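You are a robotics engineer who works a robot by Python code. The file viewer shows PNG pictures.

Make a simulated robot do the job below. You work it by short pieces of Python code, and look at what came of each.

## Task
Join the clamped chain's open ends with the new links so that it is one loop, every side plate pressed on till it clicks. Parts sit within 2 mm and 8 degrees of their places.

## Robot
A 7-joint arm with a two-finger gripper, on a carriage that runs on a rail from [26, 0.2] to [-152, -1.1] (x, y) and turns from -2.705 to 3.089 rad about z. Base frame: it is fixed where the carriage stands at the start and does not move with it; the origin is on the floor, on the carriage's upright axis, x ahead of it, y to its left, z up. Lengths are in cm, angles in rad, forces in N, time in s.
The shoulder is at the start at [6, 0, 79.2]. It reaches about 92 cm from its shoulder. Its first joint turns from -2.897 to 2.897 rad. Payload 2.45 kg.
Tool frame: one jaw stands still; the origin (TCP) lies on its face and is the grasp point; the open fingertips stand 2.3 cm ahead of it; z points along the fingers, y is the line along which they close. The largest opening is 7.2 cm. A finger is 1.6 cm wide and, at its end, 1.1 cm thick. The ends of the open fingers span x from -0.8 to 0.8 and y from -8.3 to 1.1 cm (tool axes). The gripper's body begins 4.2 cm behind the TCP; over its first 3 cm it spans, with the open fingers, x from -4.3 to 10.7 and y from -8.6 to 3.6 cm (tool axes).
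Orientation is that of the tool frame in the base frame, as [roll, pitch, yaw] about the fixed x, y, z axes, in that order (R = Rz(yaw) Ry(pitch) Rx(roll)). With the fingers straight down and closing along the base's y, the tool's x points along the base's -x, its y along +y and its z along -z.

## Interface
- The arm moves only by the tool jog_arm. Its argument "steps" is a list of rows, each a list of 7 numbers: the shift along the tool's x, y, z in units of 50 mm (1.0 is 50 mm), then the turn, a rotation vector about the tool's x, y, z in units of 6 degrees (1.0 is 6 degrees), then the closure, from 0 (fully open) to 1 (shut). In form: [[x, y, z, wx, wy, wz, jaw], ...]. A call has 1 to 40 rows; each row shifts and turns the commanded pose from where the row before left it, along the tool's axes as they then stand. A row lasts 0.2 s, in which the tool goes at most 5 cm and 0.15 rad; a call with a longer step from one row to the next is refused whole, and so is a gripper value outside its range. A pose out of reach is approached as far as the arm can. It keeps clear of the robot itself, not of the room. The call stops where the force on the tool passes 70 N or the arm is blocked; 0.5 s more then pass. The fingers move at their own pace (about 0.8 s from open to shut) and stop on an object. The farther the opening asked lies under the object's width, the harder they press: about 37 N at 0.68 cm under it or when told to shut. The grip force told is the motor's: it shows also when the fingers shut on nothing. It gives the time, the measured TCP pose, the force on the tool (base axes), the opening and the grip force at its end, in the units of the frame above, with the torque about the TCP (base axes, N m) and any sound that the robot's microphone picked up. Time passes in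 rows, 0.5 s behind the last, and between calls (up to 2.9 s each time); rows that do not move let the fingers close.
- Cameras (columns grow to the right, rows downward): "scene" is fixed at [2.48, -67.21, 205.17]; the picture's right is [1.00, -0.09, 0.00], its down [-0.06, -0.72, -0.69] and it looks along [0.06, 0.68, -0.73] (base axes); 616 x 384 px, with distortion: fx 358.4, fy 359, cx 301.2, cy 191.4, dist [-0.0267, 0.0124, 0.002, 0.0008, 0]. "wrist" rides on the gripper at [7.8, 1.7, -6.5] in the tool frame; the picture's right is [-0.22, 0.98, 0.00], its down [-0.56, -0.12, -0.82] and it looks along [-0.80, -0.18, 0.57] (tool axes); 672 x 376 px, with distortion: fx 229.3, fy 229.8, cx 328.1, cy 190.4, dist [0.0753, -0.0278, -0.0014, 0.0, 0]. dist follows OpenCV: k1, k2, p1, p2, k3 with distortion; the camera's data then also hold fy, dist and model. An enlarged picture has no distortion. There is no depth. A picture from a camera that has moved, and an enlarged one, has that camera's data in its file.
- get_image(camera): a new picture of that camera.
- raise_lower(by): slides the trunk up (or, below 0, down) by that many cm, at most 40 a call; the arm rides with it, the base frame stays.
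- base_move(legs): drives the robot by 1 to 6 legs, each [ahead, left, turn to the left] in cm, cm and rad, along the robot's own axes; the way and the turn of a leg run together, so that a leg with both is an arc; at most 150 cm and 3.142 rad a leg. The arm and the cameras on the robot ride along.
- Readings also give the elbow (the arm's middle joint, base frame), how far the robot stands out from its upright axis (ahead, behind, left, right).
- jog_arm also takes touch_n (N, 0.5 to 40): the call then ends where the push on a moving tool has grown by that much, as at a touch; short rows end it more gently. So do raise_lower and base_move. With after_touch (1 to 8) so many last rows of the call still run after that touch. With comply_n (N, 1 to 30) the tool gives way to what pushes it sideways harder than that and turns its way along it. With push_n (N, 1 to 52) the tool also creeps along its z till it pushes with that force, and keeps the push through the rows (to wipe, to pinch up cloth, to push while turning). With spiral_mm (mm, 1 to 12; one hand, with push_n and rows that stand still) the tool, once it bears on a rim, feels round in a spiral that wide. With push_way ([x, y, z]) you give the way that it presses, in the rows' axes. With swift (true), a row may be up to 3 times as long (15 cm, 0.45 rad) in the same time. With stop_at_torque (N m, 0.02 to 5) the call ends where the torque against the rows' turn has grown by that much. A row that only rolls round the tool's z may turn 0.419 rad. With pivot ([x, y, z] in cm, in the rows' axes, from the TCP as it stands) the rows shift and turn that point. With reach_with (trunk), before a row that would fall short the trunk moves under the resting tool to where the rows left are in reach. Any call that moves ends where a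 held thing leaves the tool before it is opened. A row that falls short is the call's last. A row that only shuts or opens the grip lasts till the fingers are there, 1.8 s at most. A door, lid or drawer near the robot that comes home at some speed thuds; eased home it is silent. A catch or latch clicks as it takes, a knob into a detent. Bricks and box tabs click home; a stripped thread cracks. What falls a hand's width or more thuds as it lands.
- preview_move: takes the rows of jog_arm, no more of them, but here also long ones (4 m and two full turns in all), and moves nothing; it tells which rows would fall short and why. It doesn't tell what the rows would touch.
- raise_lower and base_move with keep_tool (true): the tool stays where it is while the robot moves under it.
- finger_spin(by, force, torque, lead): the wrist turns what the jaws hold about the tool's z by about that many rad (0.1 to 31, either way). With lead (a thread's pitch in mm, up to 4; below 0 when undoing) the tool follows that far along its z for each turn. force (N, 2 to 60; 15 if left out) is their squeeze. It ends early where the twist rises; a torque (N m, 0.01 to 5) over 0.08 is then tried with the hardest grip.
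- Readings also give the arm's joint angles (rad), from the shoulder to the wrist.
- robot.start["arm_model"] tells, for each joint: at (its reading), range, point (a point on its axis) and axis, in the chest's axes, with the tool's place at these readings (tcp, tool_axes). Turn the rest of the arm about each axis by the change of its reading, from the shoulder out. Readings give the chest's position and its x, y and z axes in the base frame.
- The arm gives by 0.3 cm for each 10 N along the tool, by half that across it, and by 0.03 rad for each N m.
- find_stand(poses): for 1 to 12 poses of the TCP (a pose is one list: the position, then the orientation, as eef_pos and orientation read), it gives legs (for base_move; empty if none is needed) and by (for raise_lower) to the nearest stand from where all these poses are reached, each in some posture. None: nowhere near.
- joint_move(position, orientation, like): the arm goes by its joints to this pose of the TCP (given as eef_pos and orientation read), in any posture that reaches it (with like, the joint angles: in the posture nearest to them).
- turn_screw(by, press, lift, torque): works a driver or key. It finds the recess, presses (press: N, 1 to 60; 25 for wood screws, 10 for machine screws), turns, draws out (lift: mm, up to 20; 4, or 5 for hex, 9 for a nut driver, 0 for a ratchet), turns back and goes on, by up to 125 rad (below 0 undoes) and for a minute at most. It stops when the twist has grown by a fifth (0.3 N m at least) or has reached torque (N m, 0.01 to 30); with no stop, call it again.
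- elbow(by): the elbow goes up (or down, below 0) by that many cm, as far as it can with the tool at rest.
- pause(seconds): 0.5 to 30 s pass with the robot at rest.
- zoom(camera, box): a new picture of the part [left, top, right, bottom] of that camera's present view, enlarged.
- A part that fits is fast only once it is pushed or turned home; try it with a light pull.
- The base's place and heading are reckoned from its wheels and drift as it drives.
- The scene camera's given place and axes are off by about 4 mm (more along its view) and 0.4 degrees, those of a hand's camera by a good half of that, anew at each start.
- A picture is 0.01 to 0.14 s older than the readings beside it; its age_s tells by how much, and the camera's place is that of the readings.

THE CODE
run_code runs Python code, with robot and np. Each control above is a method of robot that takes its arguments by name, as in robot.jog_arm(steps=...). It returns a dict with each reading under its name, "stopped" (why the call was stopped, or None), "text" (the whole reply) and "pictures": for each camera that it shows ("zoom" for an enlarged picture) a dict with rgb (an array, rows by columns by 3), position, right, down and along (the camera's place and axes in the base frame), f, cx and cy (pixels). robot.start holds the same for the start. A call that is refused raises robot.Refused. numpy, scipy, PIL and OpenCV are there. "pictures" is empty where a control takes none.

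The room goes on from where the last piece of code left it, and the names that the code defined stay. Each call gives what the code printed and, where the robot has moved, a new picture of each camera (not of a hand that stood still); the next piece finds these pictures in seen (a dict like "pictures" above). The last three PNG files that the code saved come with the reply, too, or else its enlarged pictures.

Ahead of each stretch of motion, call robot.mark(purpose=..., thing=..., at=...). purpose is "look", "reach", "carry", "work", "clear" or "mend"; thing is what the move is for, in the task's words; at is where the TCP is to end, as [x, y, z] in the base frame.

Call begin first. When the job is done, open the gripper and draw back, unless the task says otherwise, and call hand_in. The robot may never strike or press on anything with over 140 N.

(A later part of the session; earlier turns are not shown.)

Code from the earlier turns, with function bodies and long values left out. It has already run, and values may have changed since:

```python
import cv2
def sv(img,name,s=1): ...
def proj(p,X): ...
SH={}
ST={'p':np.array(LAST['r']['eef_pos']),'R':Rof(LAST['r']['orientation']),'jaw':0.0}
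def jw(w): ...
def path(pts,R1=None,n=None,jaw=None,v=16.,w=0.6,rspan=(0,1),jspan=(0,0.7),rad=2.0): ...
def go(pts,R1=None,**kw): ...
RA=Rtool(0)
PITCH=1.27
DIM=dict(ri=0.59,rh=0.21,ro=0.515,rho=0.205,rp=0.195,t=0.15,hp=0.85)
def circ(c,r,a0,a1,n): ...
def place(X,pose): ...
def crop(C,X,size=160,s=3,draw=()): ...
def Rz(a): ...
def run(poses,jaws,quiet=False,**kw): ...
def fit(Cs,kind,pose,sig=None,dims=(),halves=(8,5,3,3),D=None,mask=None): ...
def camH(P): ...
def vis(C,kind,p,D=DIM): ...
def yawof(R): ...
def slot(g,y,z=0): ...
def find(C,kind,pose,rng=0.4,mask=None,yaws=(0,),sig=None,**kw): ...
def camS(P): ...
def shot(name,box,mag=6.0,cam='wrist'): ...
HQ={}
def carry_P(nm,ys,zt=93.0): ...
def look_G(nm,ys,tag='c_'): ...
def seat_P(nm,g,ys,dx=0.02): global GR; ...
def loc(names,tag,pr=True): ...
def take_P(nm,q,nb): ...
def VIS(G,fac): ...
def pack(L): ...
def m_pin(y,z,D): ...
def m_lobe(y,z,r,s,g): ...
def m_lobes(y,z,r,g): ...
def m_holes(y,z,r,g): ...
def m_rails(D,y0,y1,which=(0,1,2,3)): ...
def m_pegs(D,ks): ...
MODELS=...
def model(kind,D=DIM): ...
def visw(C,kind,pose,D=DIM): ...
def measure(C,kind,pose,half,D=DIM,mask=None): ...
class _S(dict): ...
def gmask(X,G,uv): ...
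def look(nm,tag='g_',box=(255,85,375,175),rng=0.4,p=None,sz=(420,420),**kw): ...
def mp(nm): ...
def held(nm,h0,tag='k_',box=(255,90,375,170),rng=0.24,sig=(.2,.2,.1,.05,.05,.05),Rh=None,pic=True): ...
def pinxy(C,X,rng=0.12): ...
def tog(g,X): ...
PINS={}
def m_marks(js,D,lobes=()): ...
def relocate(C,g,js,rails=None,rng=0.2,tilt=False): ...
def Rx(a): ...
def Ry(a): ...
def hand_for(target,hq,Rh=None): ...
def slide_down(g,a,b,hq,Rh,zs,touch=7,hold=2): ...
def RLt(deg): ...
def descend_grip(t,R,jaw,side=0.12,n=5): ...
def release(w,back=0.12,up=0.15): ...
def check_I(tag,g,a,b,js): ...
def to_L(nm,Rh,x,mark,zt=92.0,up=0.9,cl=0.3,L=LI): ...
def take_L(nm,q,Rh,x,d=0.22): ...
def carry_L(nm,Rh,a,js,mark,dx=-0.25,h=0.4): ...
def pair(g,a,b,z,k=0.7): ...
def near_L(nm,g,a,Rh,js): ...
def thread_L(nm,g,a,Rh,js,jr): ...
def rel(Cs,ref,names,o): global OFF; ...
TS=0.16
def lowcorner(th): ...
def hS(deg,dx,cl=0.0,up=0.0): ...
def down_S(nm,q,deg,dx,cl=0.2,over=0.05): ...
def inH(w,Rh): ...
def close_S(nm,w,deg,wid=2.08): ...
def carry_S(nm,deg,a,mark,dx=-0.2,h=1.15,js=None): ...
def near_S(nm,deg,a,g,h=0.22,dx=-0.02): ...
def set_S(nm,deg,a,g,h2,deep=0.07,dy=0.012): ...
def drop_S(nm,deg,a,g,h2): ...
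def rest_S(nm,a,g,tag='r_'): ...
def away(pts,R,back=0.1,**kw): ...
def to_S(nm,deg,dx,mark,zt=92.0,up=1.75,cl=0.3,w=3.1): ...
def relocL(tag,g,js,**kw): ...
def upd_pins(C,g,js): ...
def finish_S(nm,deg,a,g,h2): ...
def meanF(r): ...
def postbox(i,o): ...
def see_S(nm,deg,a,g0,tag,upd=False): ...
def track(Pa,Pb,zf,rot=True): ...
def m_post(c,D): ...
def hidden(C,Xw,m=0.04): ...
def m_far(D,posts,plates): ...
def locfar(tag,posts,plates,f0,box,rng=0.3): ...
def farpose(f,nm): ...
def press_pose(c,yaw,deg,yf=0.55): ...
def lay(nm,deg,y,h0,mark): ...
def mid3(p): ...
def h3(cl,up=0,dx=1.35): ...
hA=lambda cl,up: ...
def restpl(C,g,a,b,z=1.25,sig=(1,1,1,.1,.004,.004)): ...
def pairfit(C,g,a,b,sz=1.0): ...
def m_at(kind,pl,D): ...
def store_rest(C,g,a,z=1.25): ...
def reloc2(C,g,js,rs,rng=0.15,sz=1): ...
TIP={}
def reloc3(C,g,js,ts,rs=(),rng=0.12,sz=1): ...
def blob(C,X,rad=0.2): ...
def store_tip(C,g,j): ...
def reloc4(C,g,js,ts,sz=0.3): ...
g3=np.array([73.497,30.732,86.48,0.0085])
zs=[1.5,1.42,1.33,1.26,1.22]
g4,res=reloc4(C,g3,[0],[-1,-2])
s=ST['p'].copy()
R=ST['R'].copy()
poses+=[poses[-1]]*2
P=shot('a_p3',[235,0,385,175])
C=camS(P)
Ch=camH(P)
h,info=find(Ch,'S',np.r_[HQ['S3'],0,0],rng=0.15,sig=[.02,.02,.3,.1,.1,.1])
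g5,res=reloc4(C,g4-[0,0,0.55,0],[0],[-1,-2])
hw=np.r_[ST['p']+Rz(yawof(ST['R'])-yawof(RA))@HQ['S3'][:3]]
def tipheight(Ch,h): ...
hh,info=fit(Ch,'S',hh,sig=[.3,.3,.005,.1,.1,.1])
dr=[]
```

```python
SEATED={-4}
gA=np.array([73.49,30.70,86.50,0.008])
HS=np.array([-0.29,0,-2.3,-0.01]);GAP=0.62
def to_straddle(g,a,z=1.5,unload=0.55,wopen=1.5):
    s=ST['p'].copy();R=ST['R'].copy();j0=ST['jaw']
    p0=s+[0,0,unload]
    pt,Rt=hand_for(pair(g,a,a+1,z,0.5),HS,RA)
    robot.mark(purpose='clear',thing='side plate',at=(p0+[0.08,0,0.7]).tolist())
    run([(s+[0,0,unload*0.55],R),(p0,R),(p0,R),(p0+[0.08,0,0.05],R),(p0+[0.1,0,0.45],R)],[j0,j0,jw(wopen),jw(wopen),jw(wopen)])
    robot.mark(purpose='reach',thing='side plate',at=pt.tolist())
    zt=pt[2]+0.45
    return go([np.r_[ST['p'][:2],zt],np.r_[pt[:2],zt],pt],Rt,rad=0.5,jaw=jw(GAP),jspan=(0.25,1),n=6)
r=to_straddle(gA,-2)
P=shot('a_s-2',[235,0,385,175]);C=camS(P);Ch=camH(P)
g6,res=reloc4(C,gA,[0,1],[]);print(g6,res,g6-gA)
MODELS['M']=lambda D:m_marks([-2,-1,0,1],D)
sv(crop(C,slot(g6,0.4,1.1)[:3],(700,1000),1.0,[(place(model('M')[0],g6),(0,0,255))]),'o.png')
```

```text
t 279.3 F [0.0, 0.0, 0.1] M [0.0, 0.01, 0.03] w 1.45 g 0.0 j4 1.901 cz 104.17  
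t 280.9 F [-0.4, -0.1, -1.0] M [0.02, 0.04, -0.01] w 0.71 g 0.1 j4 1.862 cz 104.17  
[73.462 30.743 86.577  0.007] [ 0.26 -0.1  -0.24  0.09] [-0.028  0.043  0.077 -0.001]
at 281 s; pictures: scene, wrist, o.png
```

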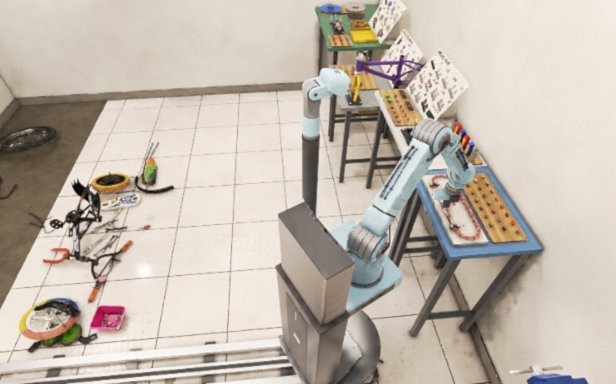

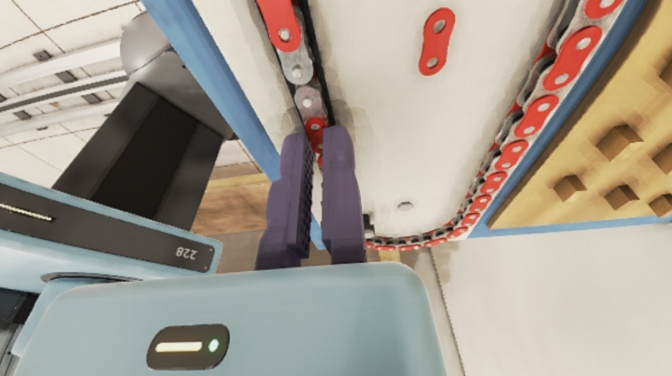

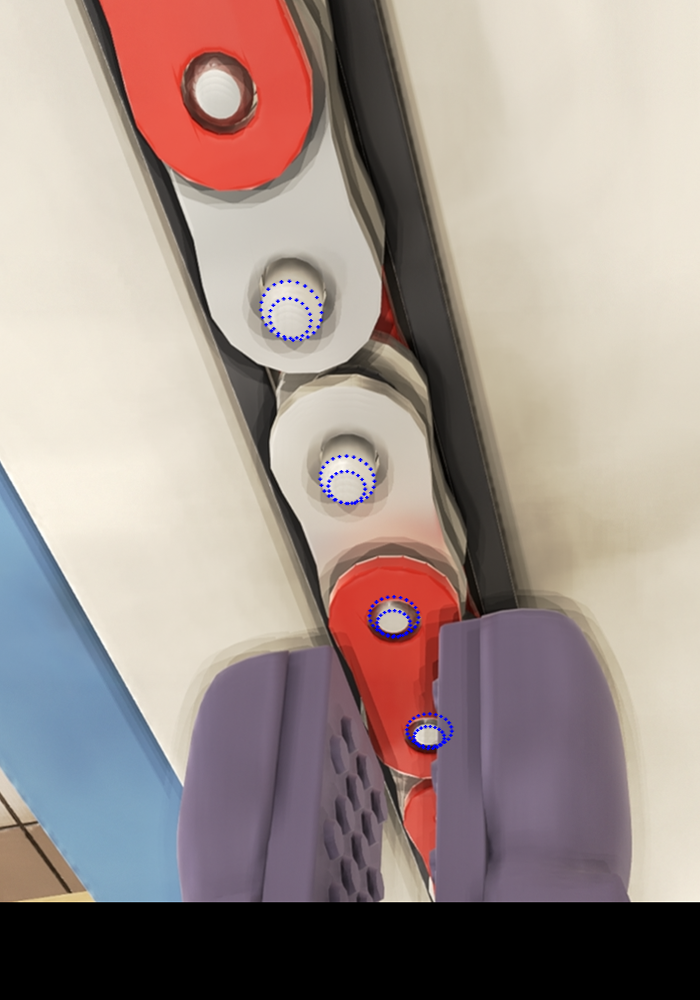

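```python
P=shot('a_s-2b',[270,100,360,160]);Ch=camH(P)
c0=np.array([-0.3,0.6,-2.3]);u0=proj(Ch,c0)[0]
dr=[(np.array([[x,y,-2.3] for y in np.linspace(-0.8,0.8,17)]),col) for x,col in((0.02,(0,255,0)),(-0.6,(0,255,0)),(-0.69,(0,0,255)))]
sv(crop(Ch,c0,(260,220),3.5,dr),'o.png')
for j in(2,): store_tip(C,g6,j)
print(reloc4(C,gA,[0,1],[-1,2]))
```

```text
tip 2 [0.048 3.189 1.208] [0.005 3.128 1.12 ]
(array([73.452, 30.726, 86.536,  0.007]), array([-0.11, -1.23, -0.41, -0.43,  0.35,  1.18,  0.19,  0.49]))
at 281 s; pictures: o.png
```

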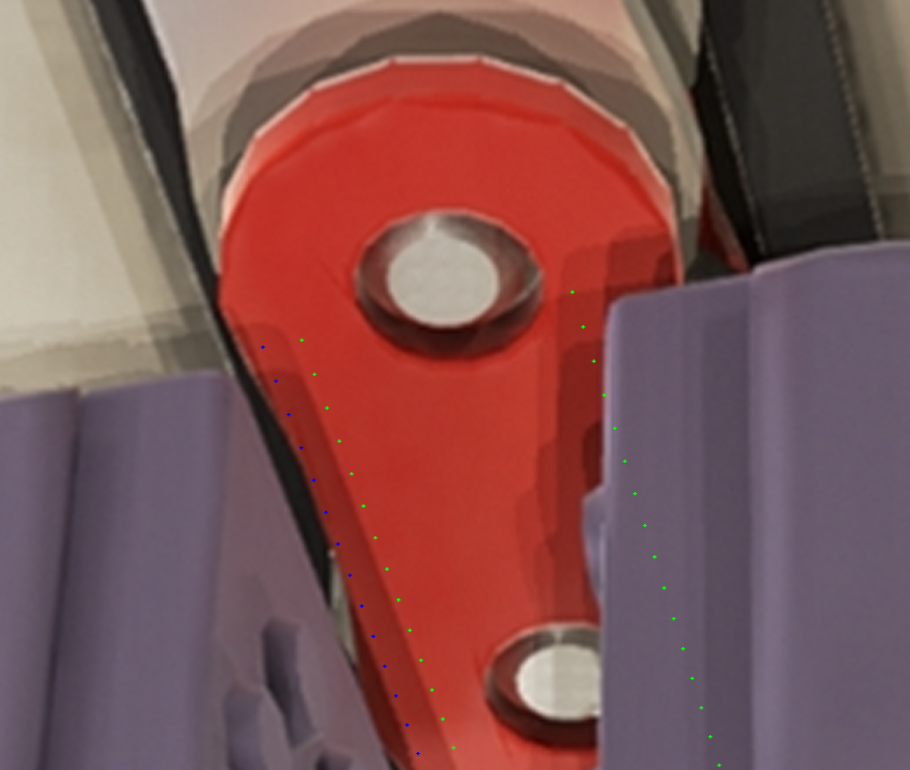

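```python
def straddle(g,c,w_open,extra=0.6,yaw=None):
    """c: plate centre in the groove frame"""
    hs=np.array([0.005-w_open/2,0,-2.3,0]);a=yawof(ST['R'])-yawof(RA);R=ST['R'].copy()
    def hp(z,dx=0): return place(np.array([[c[0]+dx,c[1],z]]),g)[0]-Rz(a)@hs[:3]
    poses=[(hp(z,dx),R) for z,dx in((1.38,0),(1.27,0),(1.12,-0.005),(0.95,-0.015),(0.78,-0.03),(0.62,-0.04),(1.08-extra,-0.05))]
    poses+=[poses[-1]]*2
    print('first step',poses[0][0]-ST['p'])
    robot.mark(purpose='work',thing='side plate',at=hp(1.08).tolist())
    return run(poses,[ST['jaw']]*len(poses))
g6=np.array([73.457,30.735,86.555,0.007])
r=straddle(g6,(TIP[-2]+TIP[-1])/2,0.70)
P=shot('a_p-2',[235,0,385,175]);C=camS(P);Ch=camH(P)
g7,res=reloc4(C,g6-[0,0,0.6,0],[0,1],[2]);print(g7,res,g7-g6)
sv(crop(Ch,[-0.35,0,-2.3],(300,330),2.6),'o.png')
```

```text
first step [ 0.024  0.056 -0.065]
t 282.8 F [0.5, -0.1, 14.3] M [0.0, -0.01, 0.05] w 0.71 g 0.0 j4 1.862 cz 104.18  ['mean force: [0.86, -0.47, 14.27]', 'heard: snap']
[73.406 30.712 85.899  0.008] [ 0.72 -4.61 -1.52  7.47  0.76 -2.92] [-0.051 -0.023 -0.656  0.001]
at 283 s; pictures: scene, wrist, o.png
```

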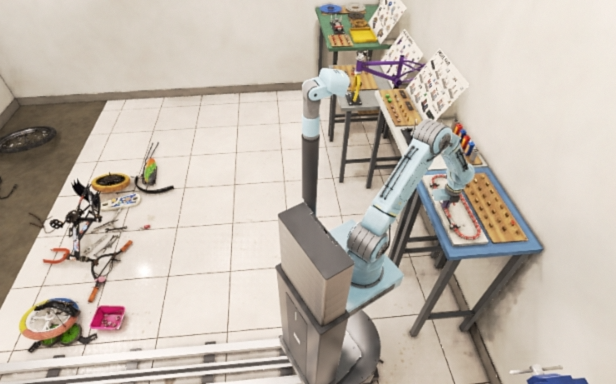

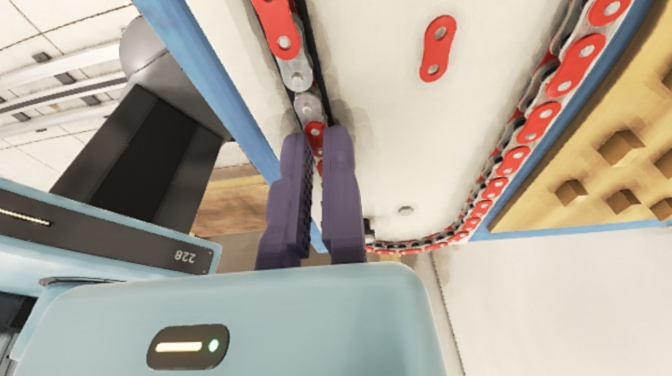

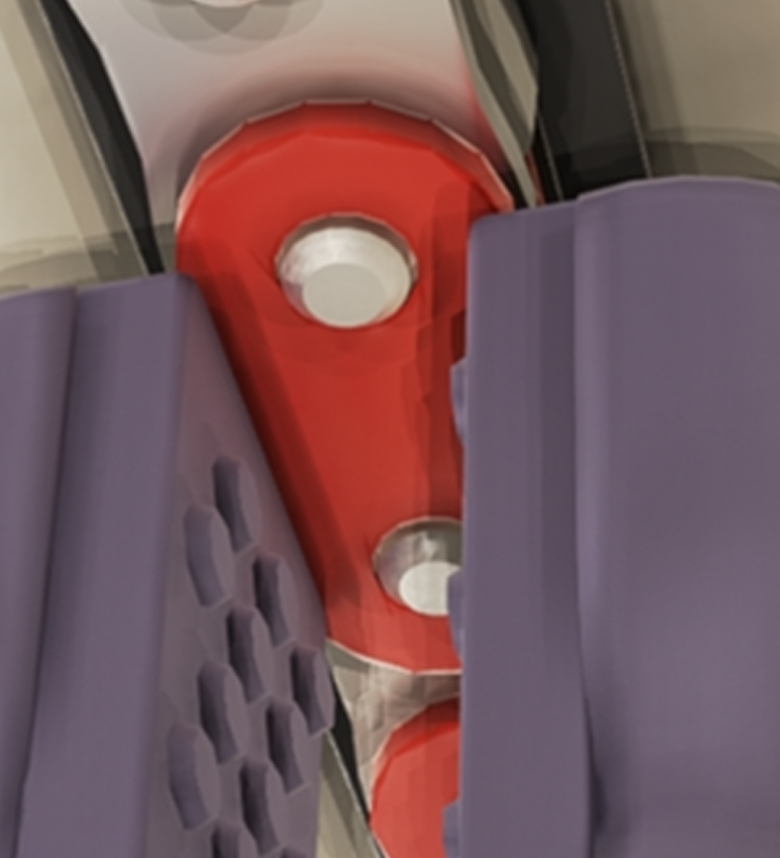

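```python
SEATED.add(-2)
def to_plate(guess,unload=0.55,zt=90.9,up=1.1):
    s=ST['p'].copy();R=ST['R'].copy();j0=ST['jaw']
    pt,Rt=hand_for(guess,hA(0.3,up),RA)
    robot.mark(purpose='reach',thing='side plate',at=pt.tolist())
    return go([np.r_[s[:2],zt],np.r_[pt[:2],zt],pt],Rt,rad=0.9,jaw=jw(1.75),jspan=(0.3,1),n=8)
guess=np.array([78.72,31.95,86.72,-0.015])
r=to_plate(guess)
P=shot('a_S2',[250,80,380,190]);C=camS(P)
q,info=find(C,'S',guess,rng=0.4,sig=[1,1,.06,.3]);print(q,info,inH(q,RA))
sv(crop(C,q[:3],(500,400),1.2,[vis(C,'S',q)]),'o.png')
```

```text
t 284.8 F [-0.5, 0.3, 0.9] M [0.01, -0.05, -0.02] w 1.67 g 0.0 j4 1.613 cz 104.17  
[78.683 31.83  86.721 -0.009] {'n': 61, 'of': 64, 'med': 0.31} [-0.779 -0.12  -3.239  0.006]
at 285 s; pictures: scene, wrist, o.png
```

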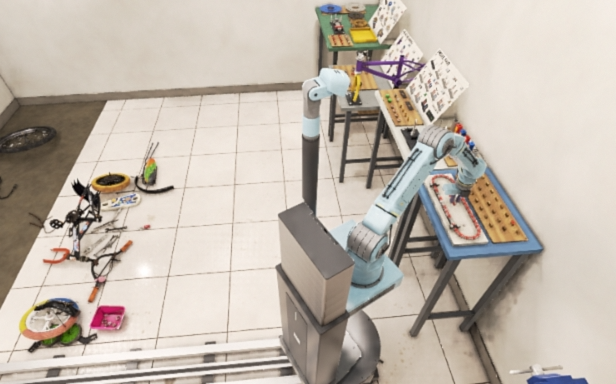

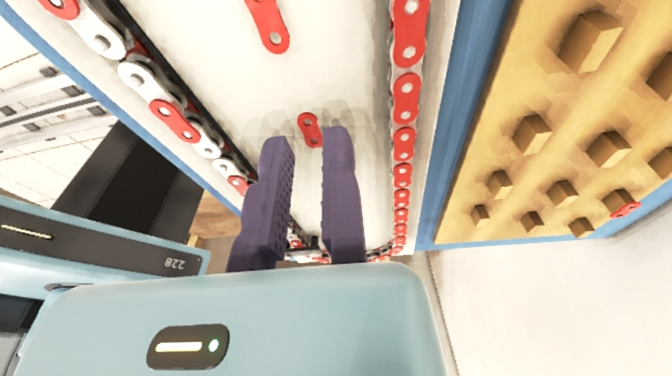

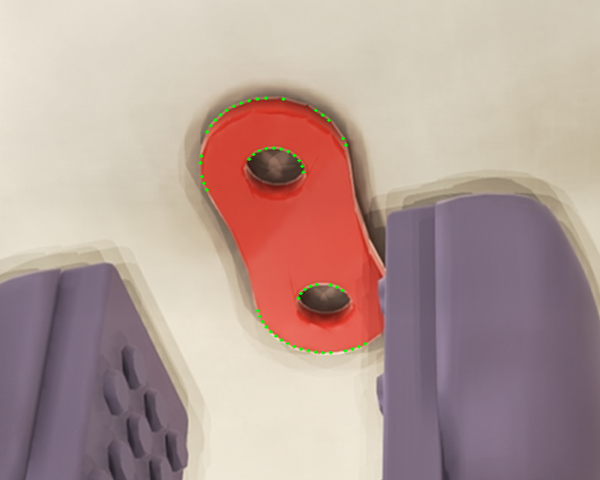

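```python
def down_to_plate(q,nm,dz=2.15):
    qq=q.copy();qq[0]+=0.04;qq[1]-=0.0
    pt,Rt=hand_for(qq,np.array([-0.6,-0.02,-dz,-0.012]),RA)
    poses,jaws=path([pt],Rt,n=5);poses+=[poses[-1]]*2;jaws+=[jaws[-1]]*2
    r=run(poses,jaws)
    P=shot('a_c'+nm,[260,90,372,170]);C=camS(P)
    q3,info=find(C,'S',qq,rng=0.3,sig=[1,1,.3,.3]);print(q3,info,inH(q3,RA))
    sv(crop(C,q3[:3],(500,400),1.2,[vis(C,'S',q3)]),'o.png');return q3
q3=down_to_plate(q,'S2')
```

```text
t 286.3 F [0.0, -0.3, 0.4] M [-0.01, 0.01, -0.02] w 1.67 g 0.1 j4 1.623 cz 104.17  ['mean force: [0.4, -0.47, 0.42]']
[78.646 31.907 86.671 -0.007] {'n': 62, 'of': 64, 'med': 0.29} [-0.677  0.057 -2.2   -0.01 ]
at 286 s; pictures: scene, wrist, o.png
```

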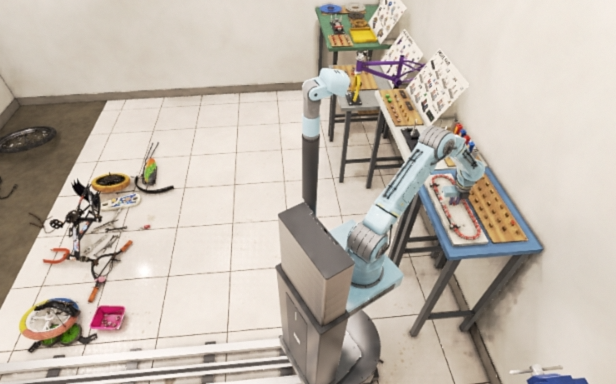

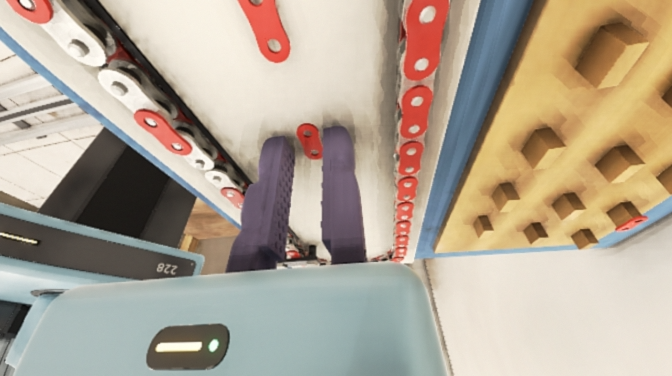

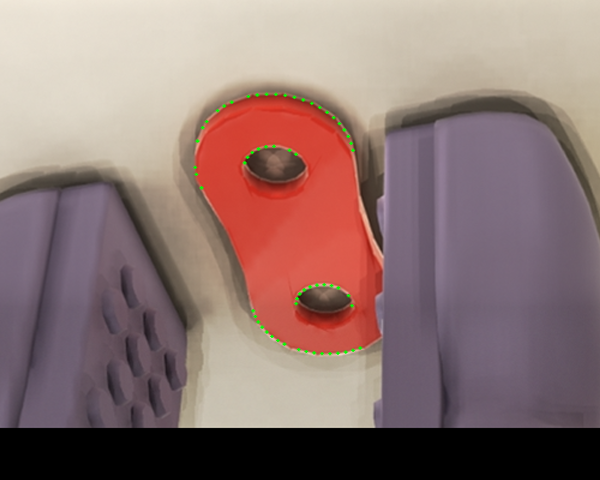

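```python
def close_on(q3,nm):
    pt,Rt=hand_for(q3,np.array([-0.49,-0.02,-2.185,-0.012]),RA);print('shift',pt-ST['p'])
    r=run([(pt,Rt)]*4,[ST['jaw'],jw(0.9),1.0,1.0])
    P=shot('a_d'+nm,[260,90,372,170]);Ch=camH(P)
    h,info=find(Ch,'S',np.array([-0.473,-0.02,-2.19,-0.01,0,0]),rng=0.2,sig=[.3,.3,.3,.1,.004,.05]);print(h,info)
    sv(crop(Ch,h[:3],(500,400),1.3,[vis(Ch,'S',h)]),'o.png');return h
h=close_on(q3,'S2')
```

```text
shift [-0.188  0.077 -0.015]
t 287.6 F [-0.8, 0.5, 2.5] M [0.0, 0.03, 0.01] w 0.96 g 34.9 j4 1.628 cz 104.17  ['mean force: [-0.31, -0.62, 2.35]']
[-0.476 -0.049 -2.211 -0.003 -0.     0.005] {'n': 48, 'of': 49, 'med': 0.21}
at 288 s; pictures: scene, wrist, o.png
```

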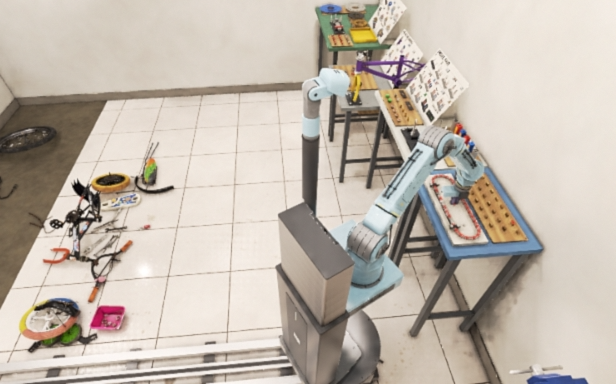

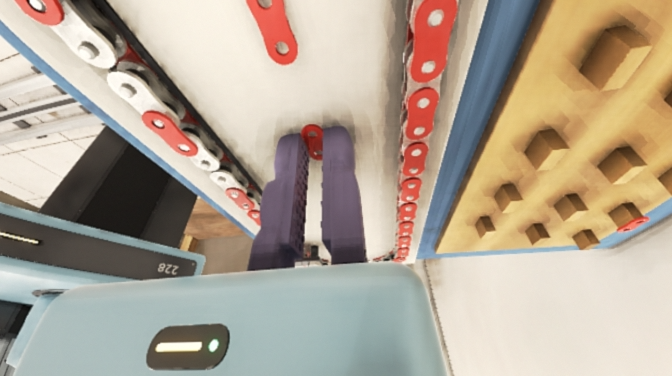

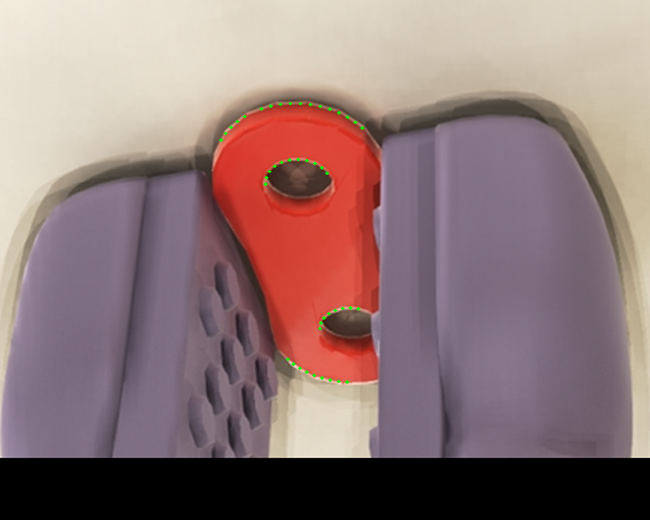

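```python
HQ['S2']=np.array([-0.472,-0.035,-2.195,-0.008])
gA=np.array([73.46,30.735,86.55,0.007])
def carry_over(nm,g,a,pts=None,**kw):
    pt,Rt=hand_for(pair(g,a,a+1,1.21+TS+2.5),HQ[nm],RA)
    robot.mark(purpose='carry',thing='side plate',at=hand_for(pair(g,a,a+1,1.08),HQ[nm],RA)[0].tolist())
    r=go(pts or [np.r_[ST['p'][:2],pt[2]+0.5],pt+[0,0,0.5],pt],Rt,rad=2.2,**kw)
    P=shot('a_h'+nm,[235,0,385,175]);C=camS(P);Ch=camH(P)
    h,info=find(Ch,'S',np.r_[HQ[nm],0,0],rng=0.15,sig=[.3,.3,.3,.1,.004,.05]);print('held',h,info)
    return C
C=carry_over('S2',gA,0)
g1,info=relocate(C,gA,[0,1,4],rails=(0,6));print(g1,info,g1-gA)
qr,info=restpl(C,g1,2,3);print(qr,info,tog(g1,qr[:3]))
for j in (0,1,4):
    X,info=pinxy(C,place(np.array([PINS[j]]),g1)[0]);print(j,tog(g1,X),PINS[j],info)
for j in (2,3): store_tip(C,g1,j)
print(np.linalg.norm(TIP[2]-TIP[3]))
qp,info=pairfit(C,g1,0,1);print(qp,info,tog(g1,qp[:3]))
sv(crop(C,slot(g1,2.9,1.1)[:3],(700,1000),1.0,[vis(C,'M',g1)]),'o.png')
```

```text
t 289.3 F [-0.3, 0.3, 0.3] M [0.03, -0.01, 0.02] w 0.96 g 34.9 j4 1.789 cz 104.17  
held [-0.471 -0.039 -2.199 -0.007 -0.001  0.004] {'n': 41, 'of': 46, 'med': 0.23}
[73.475 30.726 86.606  0.009] {'n': 40, 'of': 44, 'med': 0.37} [ 0.015 -0.009  0.056  0.002]
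[73.488 34.519 87.807  0.013 -0.     0.   ] {'n': 52, 'of': 64, 'med': 0.46} [0.047 3.793 1.202]
0 [0.03  0.586 1.12 ] [0.031 0.581 1.12 ] {'n': 14, 'of': 16, 'med': 0.16}
1 [0.032 1.848 1.12 ] [0.033 1.855 1.12 ] {'n': 16, 'of': 16, 'med': 0.08}
4 [-0.017  5.684  1.12 ] [0.017 5.723 1.12 ] {'n': 19, 'of': 22, 'med': 0.32}
tip 2 [0.036 3.165 1.208] [0.005 3.128 1.12 ]
tip 3 [0.049 4.428 1.208] [0.006 4.402 1.12 ]
1.2624971238866745
[73.479 31.889 87.647  0.007] {'n': 28, 'of': 29, 'med': 0.1} [0.015 1.164 1.042]
at 289 s; pictures: scene, wrist, o.png
```

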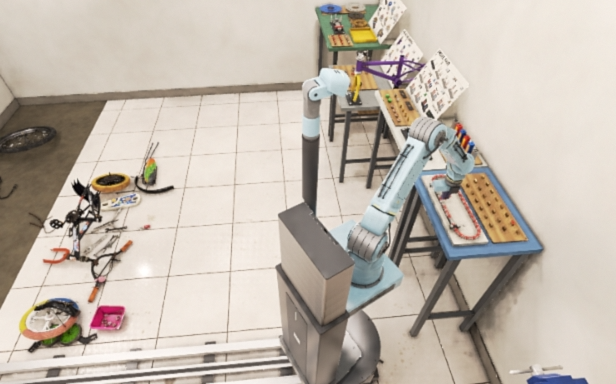

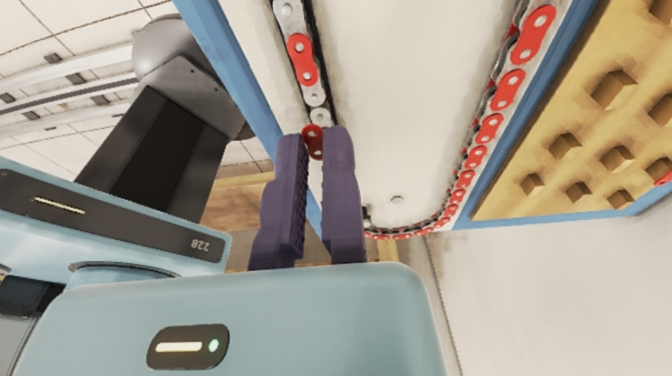

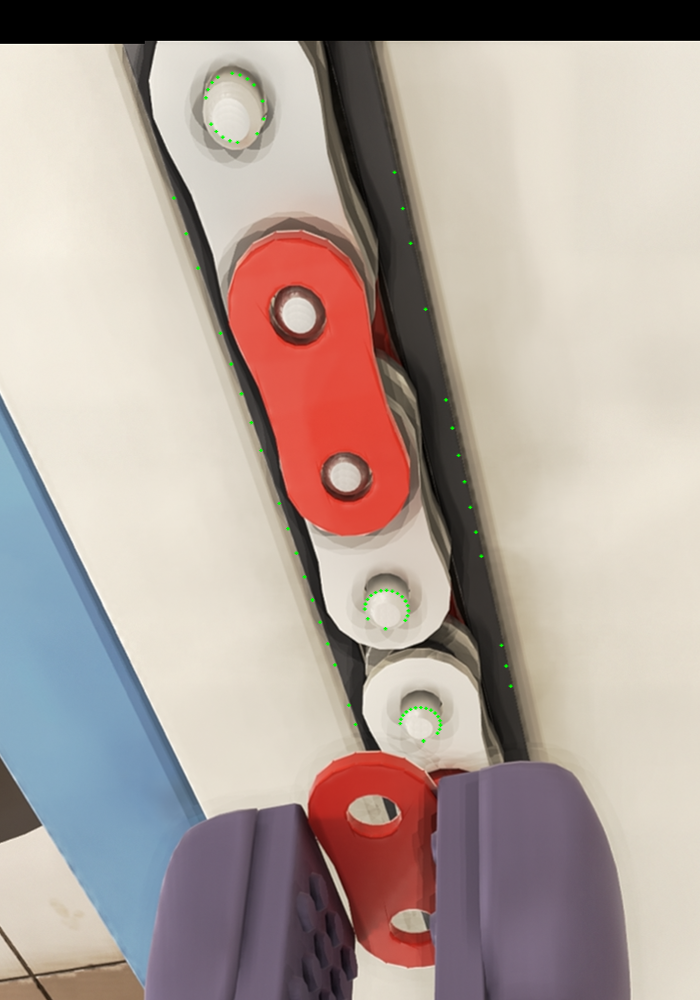

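```python
def upd(C,g,js):
    for j in js:
        X,info=pinxy(C,place(np.array([PINS[j]]),g)[0]);print(j,PINS[j],'->',tog(g,X),info);PINS[j]=tog(g,X)
g1=np.array([73.463,30.70,86.55,0.009])
upd(C,g1,(0,1,4))
for j in (2,3): store_tip(C,g1,j)
def near_stop(nm,g,a,js,ts):
    pt,Rt=hand_for(pair(g,a,a+1,1.21+TS+0.1),HQ[nm],RA)
    r=go([pt],Rt,n=5)
    P=shot('a_n'+nm,[235,0,385,175]);C=camS(P)
    g2,res=reloc4(C,g-[0,0,0.04,0],js,ts);print(g2,res,g2-g)
    MODELS['M']=lambda D:m_marks([a,a+1]+list(js),D)+[(circ(TIP[j],D['rt'],0,360,24),5) for j in ts]
    sv(crop(C,slot(g2,(a+2.3)*PITCH,1.1)[:3],(600,900),1.0,[(place(model('M')[0],g2),(0,0,255))]),'o.png')
    return C,g2
C,g2=near_stop('S2',g1,0,[4],[2,3])
```

```text
0 [0.031 0.581 1.12 ] -> [0.03  0.571 1.12 ] {'n': 13, 'of': 15, 'med': 0.13}
1 [0.033 1.855 1.12 ] -> [0.033 1.839 1.12 ] {'n': 15, 'of': 15, 'med': 0.1}
4 [0.017 5.723 1.12 ] -> [0.014 5.735 1.12 ] {'n': 12, 'of': 19, 'med': 0.75}
tip 2 [0.037 3.161 1.208] [0.005 3.128 1.12 ]
tip 3 [0.05  4.43  1.208] [0.006 4.402 1.12 ]
t 290.5 F [-0.4, 0.7, -0.9] M [-0.03, -0.01, 0.03] w 0.96 g 35.3 j4 1.799 cz 104.12  
[73.395 30.614 86.429  0.018] [ 1.61 -1.48 -0.95 -1.11 -0.95  2.66] [-0.068 -0.086 -0.121  0.009]
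at 291 s; pictures: scene, wrist, o.png
```

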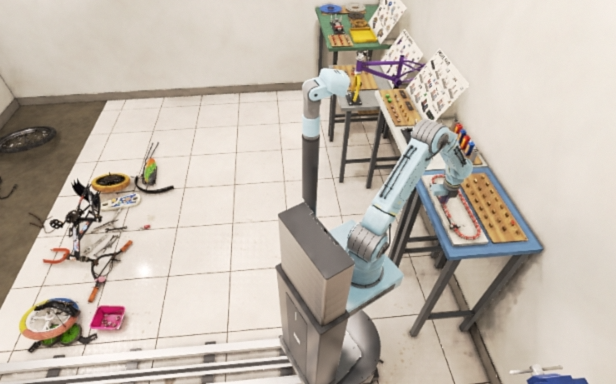

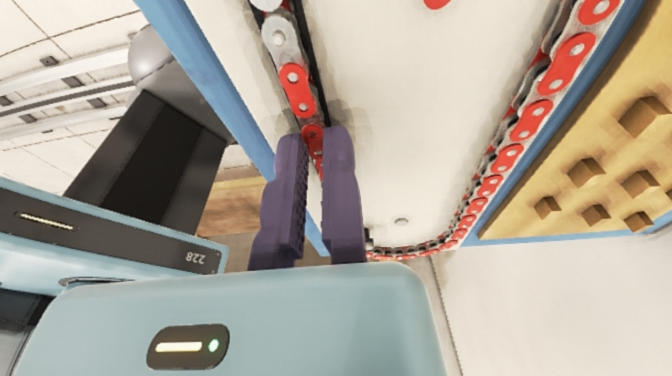

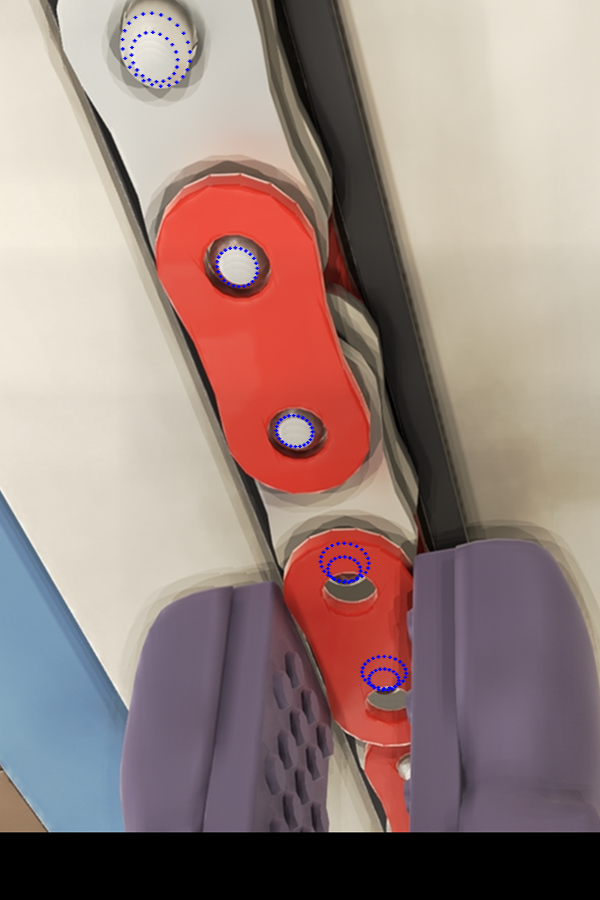

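```python
g3,res=reloc4(C,g2*[1,1,1,0]+[0,0,0,g1[3]],[],[2,3]);print(g3,res,g3-g1)
Chov=camS(SH['a_hS2']);store_rest(Chov,g1,2)
g4,info=reloc2(C,g3,[],[2]);print(g4,info,g4-g1)
for gg in (g2,g3,g4): print(hand_for(pair(gg,0,1,1.47),HQ['S2'],RA)[0]-ST['p'])
MODELS['M']=lambda D:m_marks([4],D)
a=crop(Chov,place(np.array([PINS[4]]),g1)[0],(160,160),3,[(place(model('M')[0],g1),(0,0,255))])
b=crop(C,place(np.array([PINS[4]]),g3)[0],(160,160),3,[(place(model('M')[0],g3),(0,0,255))])
sv(np.hstack([a,b]),'o.png')
```

```text
[73.419 30.721 86.606  0.01 ] [-0.2   0.04  0.18 -0.04] [-0.044  0.021  0.056  0.001]
rest 2 [ 0.057  3.816  1.25   0.005 -0.003  0.004] {'n': 57, 'of': 69, 'med': 0.49}
[73.415 30.707 86.583  0.01 ] {'n': 58, 'of': 69, 'med': 0.49} [-0.048  0.007  0.033  0.001]
[-0.079 -0.082 -0.121]
[-0.045  0.021  0.056]
[-0.05   0.007  0.033]
at 291 s; pictures: o.png
```

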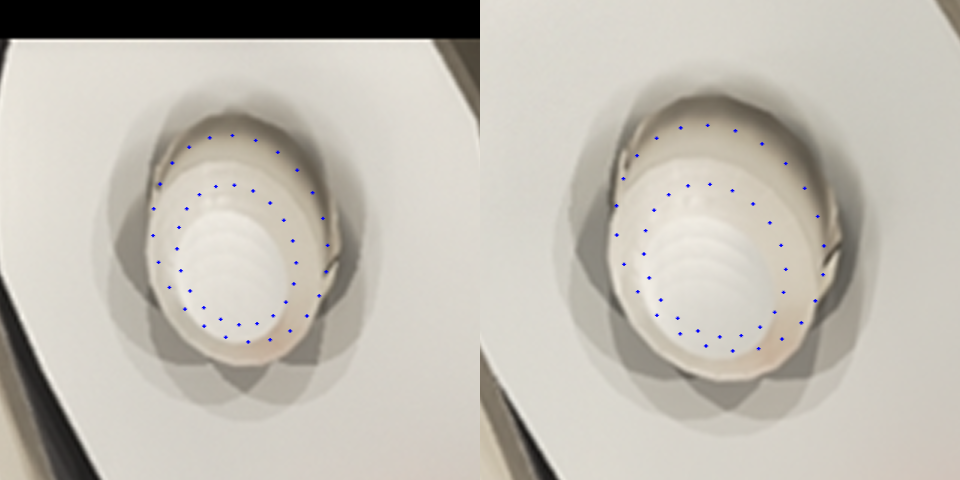

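```python
PINS[4]=np.array([-0.015,5.69,1.12])
g3=np.array([73.417,30.722,86.595,0.01])
def thread(nm,g,a,zs=(1.45,1.38,1.3,1.22)):
    poses=[hand_for(pair(g,a,a+1,z),HQ[nm],RA) for z in zs];poses+=[poses[-1]]*2
    print('first',poses[0][0]-ST['p'])
    r=run(poses,[1.0]*len(poses))
    P=shot('a_t'+nm,[235,0,385,175]);C=camS(P);Ch=camH(P)
    sv(crop(Ch,HQ[nm][:3],(300,330),2.0),'o.png');return C
C=thread('S2',g3,0)
print(reloc4(C,g3,[],[2,3]))
```

```text
first [-0.047  0.022  0.025]
t 291.8 F [-0.6, 0.6, 0.7] M [0.02, 0.01, 0.02] w 0.96 g 34.3 j4 1.803 cz 104.12  ['mean force: [-0.66, -0.5, -0.31]']
(array([73.428, 30.709, 86.569,  0.01 ]), array([-0.15,  0.06,  0.14, -0.05]))
at 292 s; pictures: scene, wrist, o.png
```

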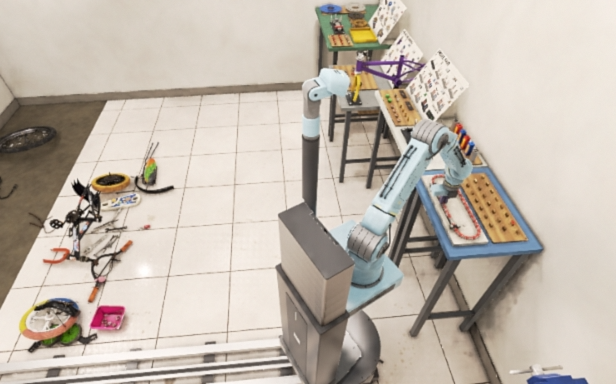

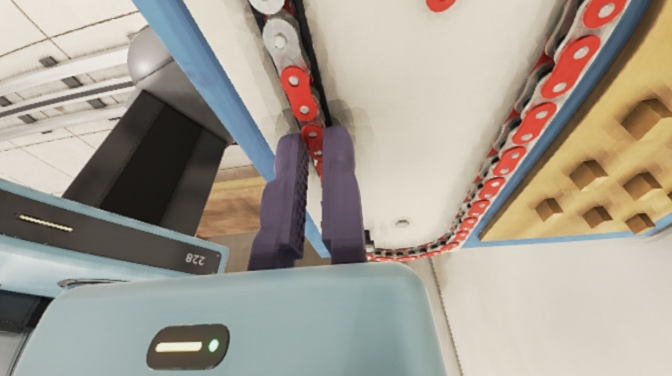

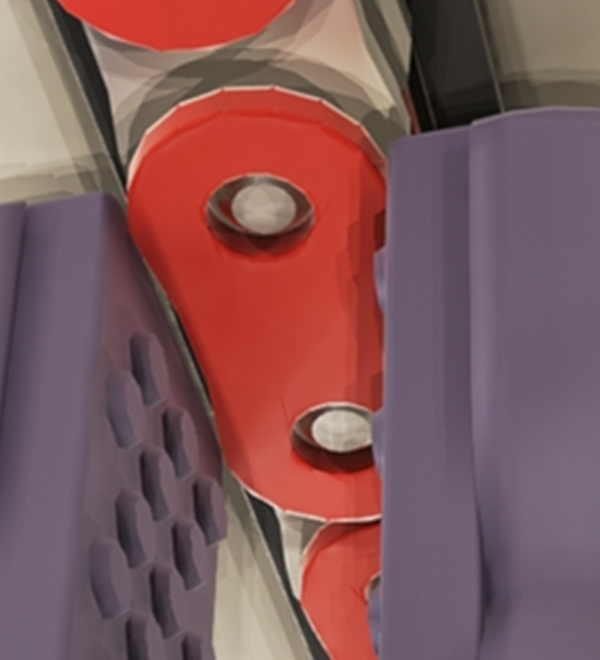

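```python
def press(nm,depth=0.8):
    s=ST['p'].copy();R=ST['R'].copy()
    robot.mark(purpose='work',thing='side plate',at=(s-[0,0,0.18]).tolist())
    poses=[(s-[0.05*max(0,(d-0.2)/0.8),0,depth*d],R) for d in (0.15,0.35,0.58,0.8,1.0)];poses+=[poses[-1]]*2
    r=run(poses,[1.0]*len(poses))
    P=shot('a_p'+nm,[235,0,385,175]);C=camS(P);Ch=camH(P)
    hh,info=fit(Ch,'S',np.r_[HQ[nm],0,0],sig=[.3,.3,.005,.1,.1,.1]);print(hh,info)
    dr=[(place(circ([0,sg*PITCH/2,0.127],DIM['rt'],0,360,24)[0],hh),(0,0,255)) for sg in(1,-1)]
    sv(crop(Ch,hh[:3],(240,280),2.8,dr),'o.png');return C
C=press('S2')
print(reloc4(C,g3-[0,0,0.65,0],[],[2,3]))
```

```text
t 293.3 F [0.1, -0.1, 14.2] M [-0.03, 0.02, -0.01] w 0.96 g 34.6 j4 1.805 cz 104.13  ['mean force: [0.54, -0.1, 14.33]', 'heard: snap']
[-0.47  -0.036 -2.195 -0.005  0.002  0.007] {'n': 38, 'of': 43, 'med': 0.37}
(array([73.375, 30.734, 85.993,  0.01 ]), array([-0.06,  0.01,  0.05, -0.01]))
at 293 s; pictures: scene, wrist, o.png
```

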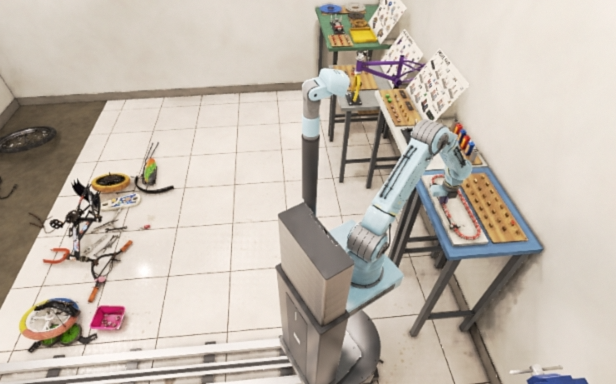

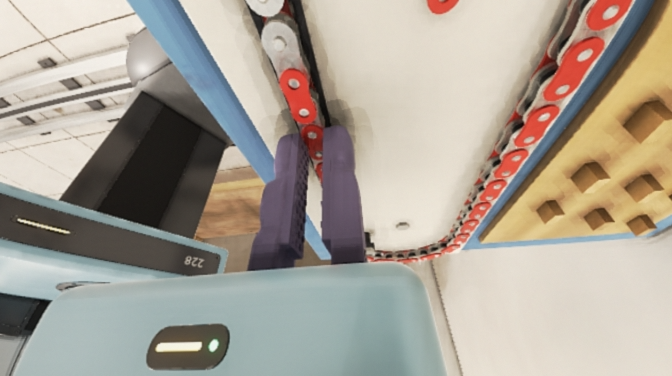

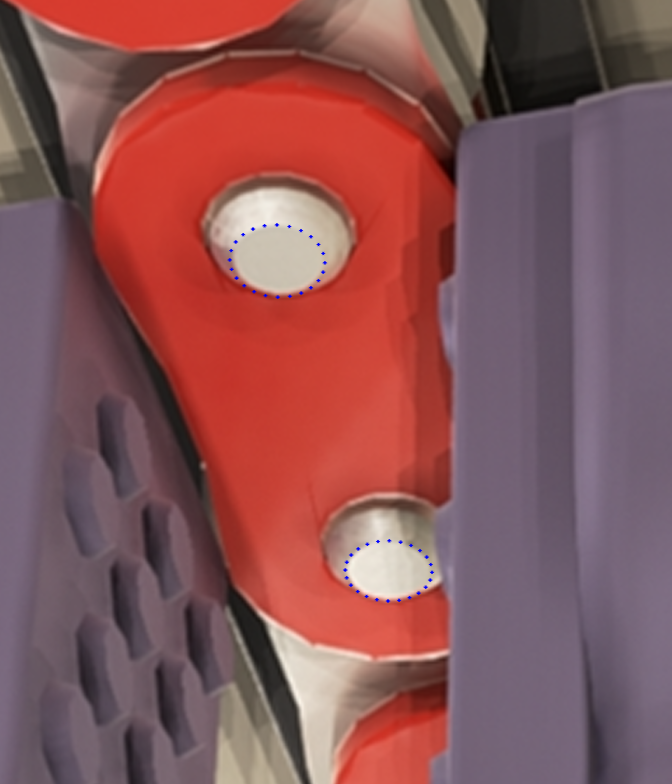

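```python
SEATED.add(0)
for j in (2,3): PINS[j]=TIP[j]-[0,0,0.088]
HS=np.array([-0.34,0,-2.3,-0.008])
gA=np.array([73.43,30.715,86.57,0.009])
r=to_straddle(gA,2,z=1.55,unload=0.55)
P=shot('a_s2',[235,0,385,175]);C=camS(P);Ch=camH(P)
g6,res=reloc4(C,gA,[],[2,3]);print(g6,res,g6-gA)
print(reloc4(C,gA,[4],[3]))
MODELS['M']=lambda D:m_marks([2,3,4,5],D)
sv(crop(C,slot(g6,5.3,1.1)[:3],(600,900),1.0,[(place(model('M')[0],g6),(0,0,255))]),'o.png')
```

```text
t 295.0 F [-0.5, -0.2, 0.4] M [0.01, 0.02, -0.02] w 1.46 g 0.0 j4 1.799 cz 104.12  
t 296.5 F [-0.3, 0.4, -0.5] M [0.01, 0.0, -0.01] w 0.7 g 0.1 j4 1.747 cz 104.12  
[73.415 30.701 86.591  0.005] [ 1.59 -0.5  -1.45  0.46] [-0.015 -0.014  0.021 -0.004]
(array([73.421, 30.629, 86.499,  0.008]), array([-0.27,  0.09,  0.3 , -0.1 ]))
at 297 s; pictures: scene, wrist, o.png
```

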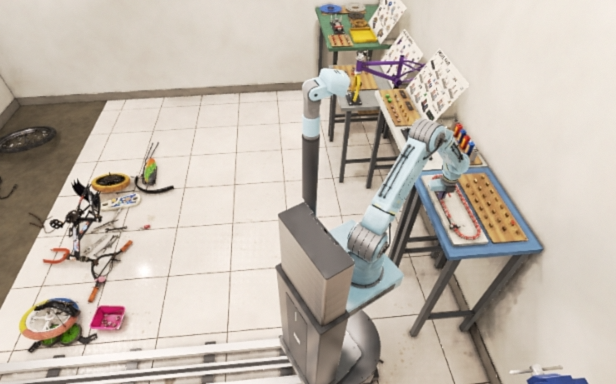

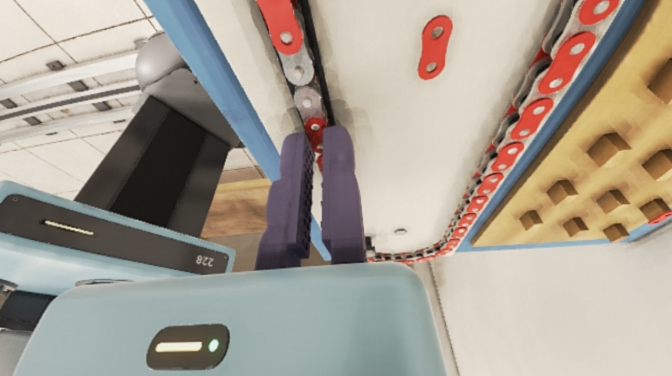

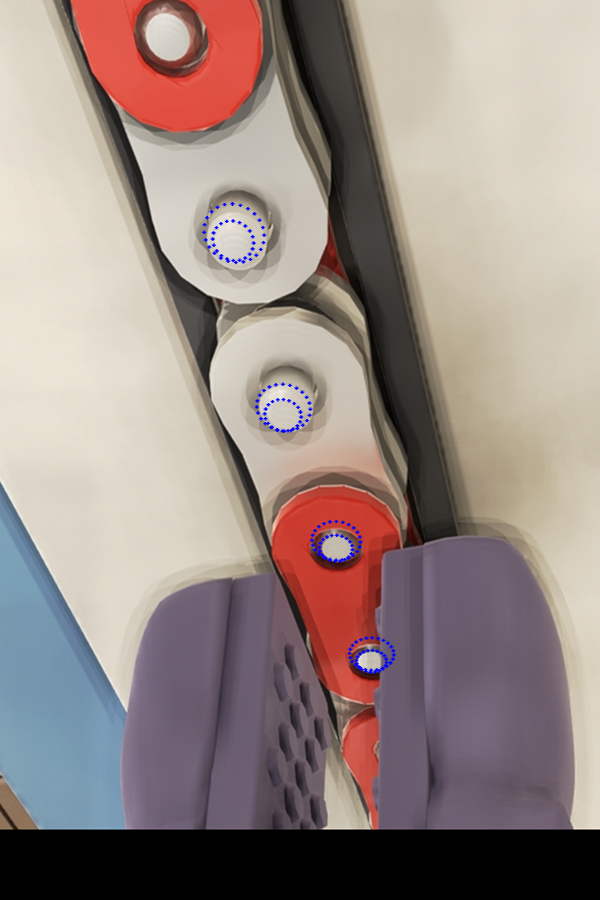

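```python
g6=np.array([73.42,30.67,86.545,0.008])
r=straddle(g6,(TIP[2]+TIP[3])/2,0.70)
P=shot('a_p2',[235,0,385,175]);C=camS(P);Ch=camH(P)
sv(crop(Ch,[-0.35,0,-2.3],(300,330),2.2),'o.png')
P=shot('a_p2b',[390,0,480,90]);C=camS(P)
q,info=find(C,'S',np.array([78.68,36.85,86.72-0.6,0.007]),rng=0.4,sig=[1,1,.1,.3]);print(q,info)
```

```text
first step [-0.001 -0.045 -0.195]
t 298.4 F [-0.8, 0.2, 14.6] M [-0.02, 0.06, 0.03] w 0.7 g 0.0 j4 1.749 cz 104.13  ['mean force: [-1.12, -0.83, 14.6]', 'heard: snap']
[78.641 36.873 86.12   0.007] {'n': 60, 'of': 72, 'med': 0.49}
at 298 s; pictures: scene, wrist, o.png
```

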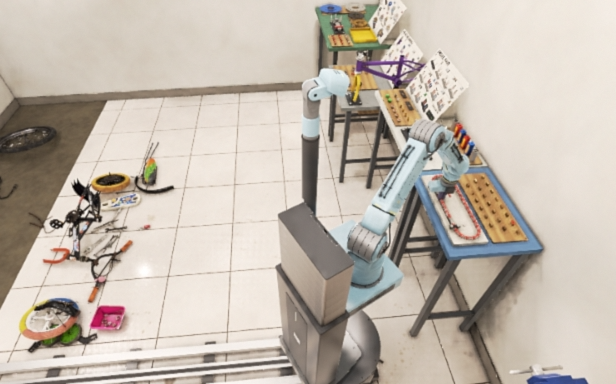

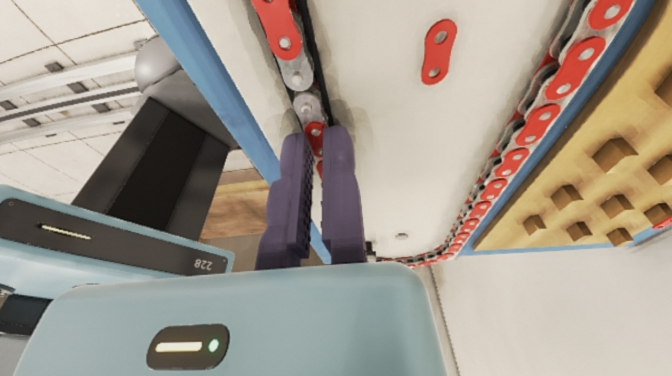

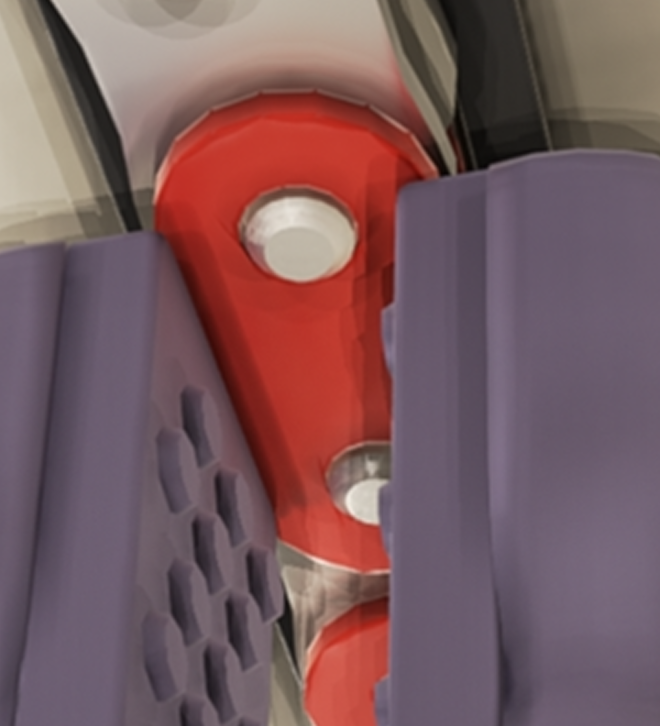

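```python
SEATED.add(2)
guess=np.array([78.67,36.87,86.70,0.007])
r=to_plate(guess)
P=shot('a_S1',[250,80,380,190]);C=camS(P)
q,info=find(C,'S',guess,rng=0.4,sig=[1,1,.06,.3]);print(q,info,inH(q,RA))
sv(crop(C,q[:3],(500,400),1.0,[vis(C,'S',q)]),'o.png')
if info['n']>50 and abs(q[2]-86.7)<0.12: q3=down_to_plate(q,'S1')
```

```text
t 300.4 F [0.6, 0.0, 0.4] M [0.0, -0.01, 0.01] w 1.67 g 0.0 j4 1.496 cz 104.12  
[78.662 36.9   86.687  0.009] {'n': 62, 'of': 63, 'med': 0.34} [-0.753  0.03  -3.253  0.002]
t 301.8 F [-0.4, -0.4, 3.1] M [0.04, -0.02, -0.01] w 1.67 g 0.1 j4 1.503 cz 104.13  ['mean force: [-0.22, 0.02, 1.41]']
[78.677 36.883 86.66   0.012] {'n': 58, 'of': 61, 'med': 0.32} [-0.626 -0.037 -2.177 -0.009]
at 302 s; pictures: scene, wrist, o.png
```

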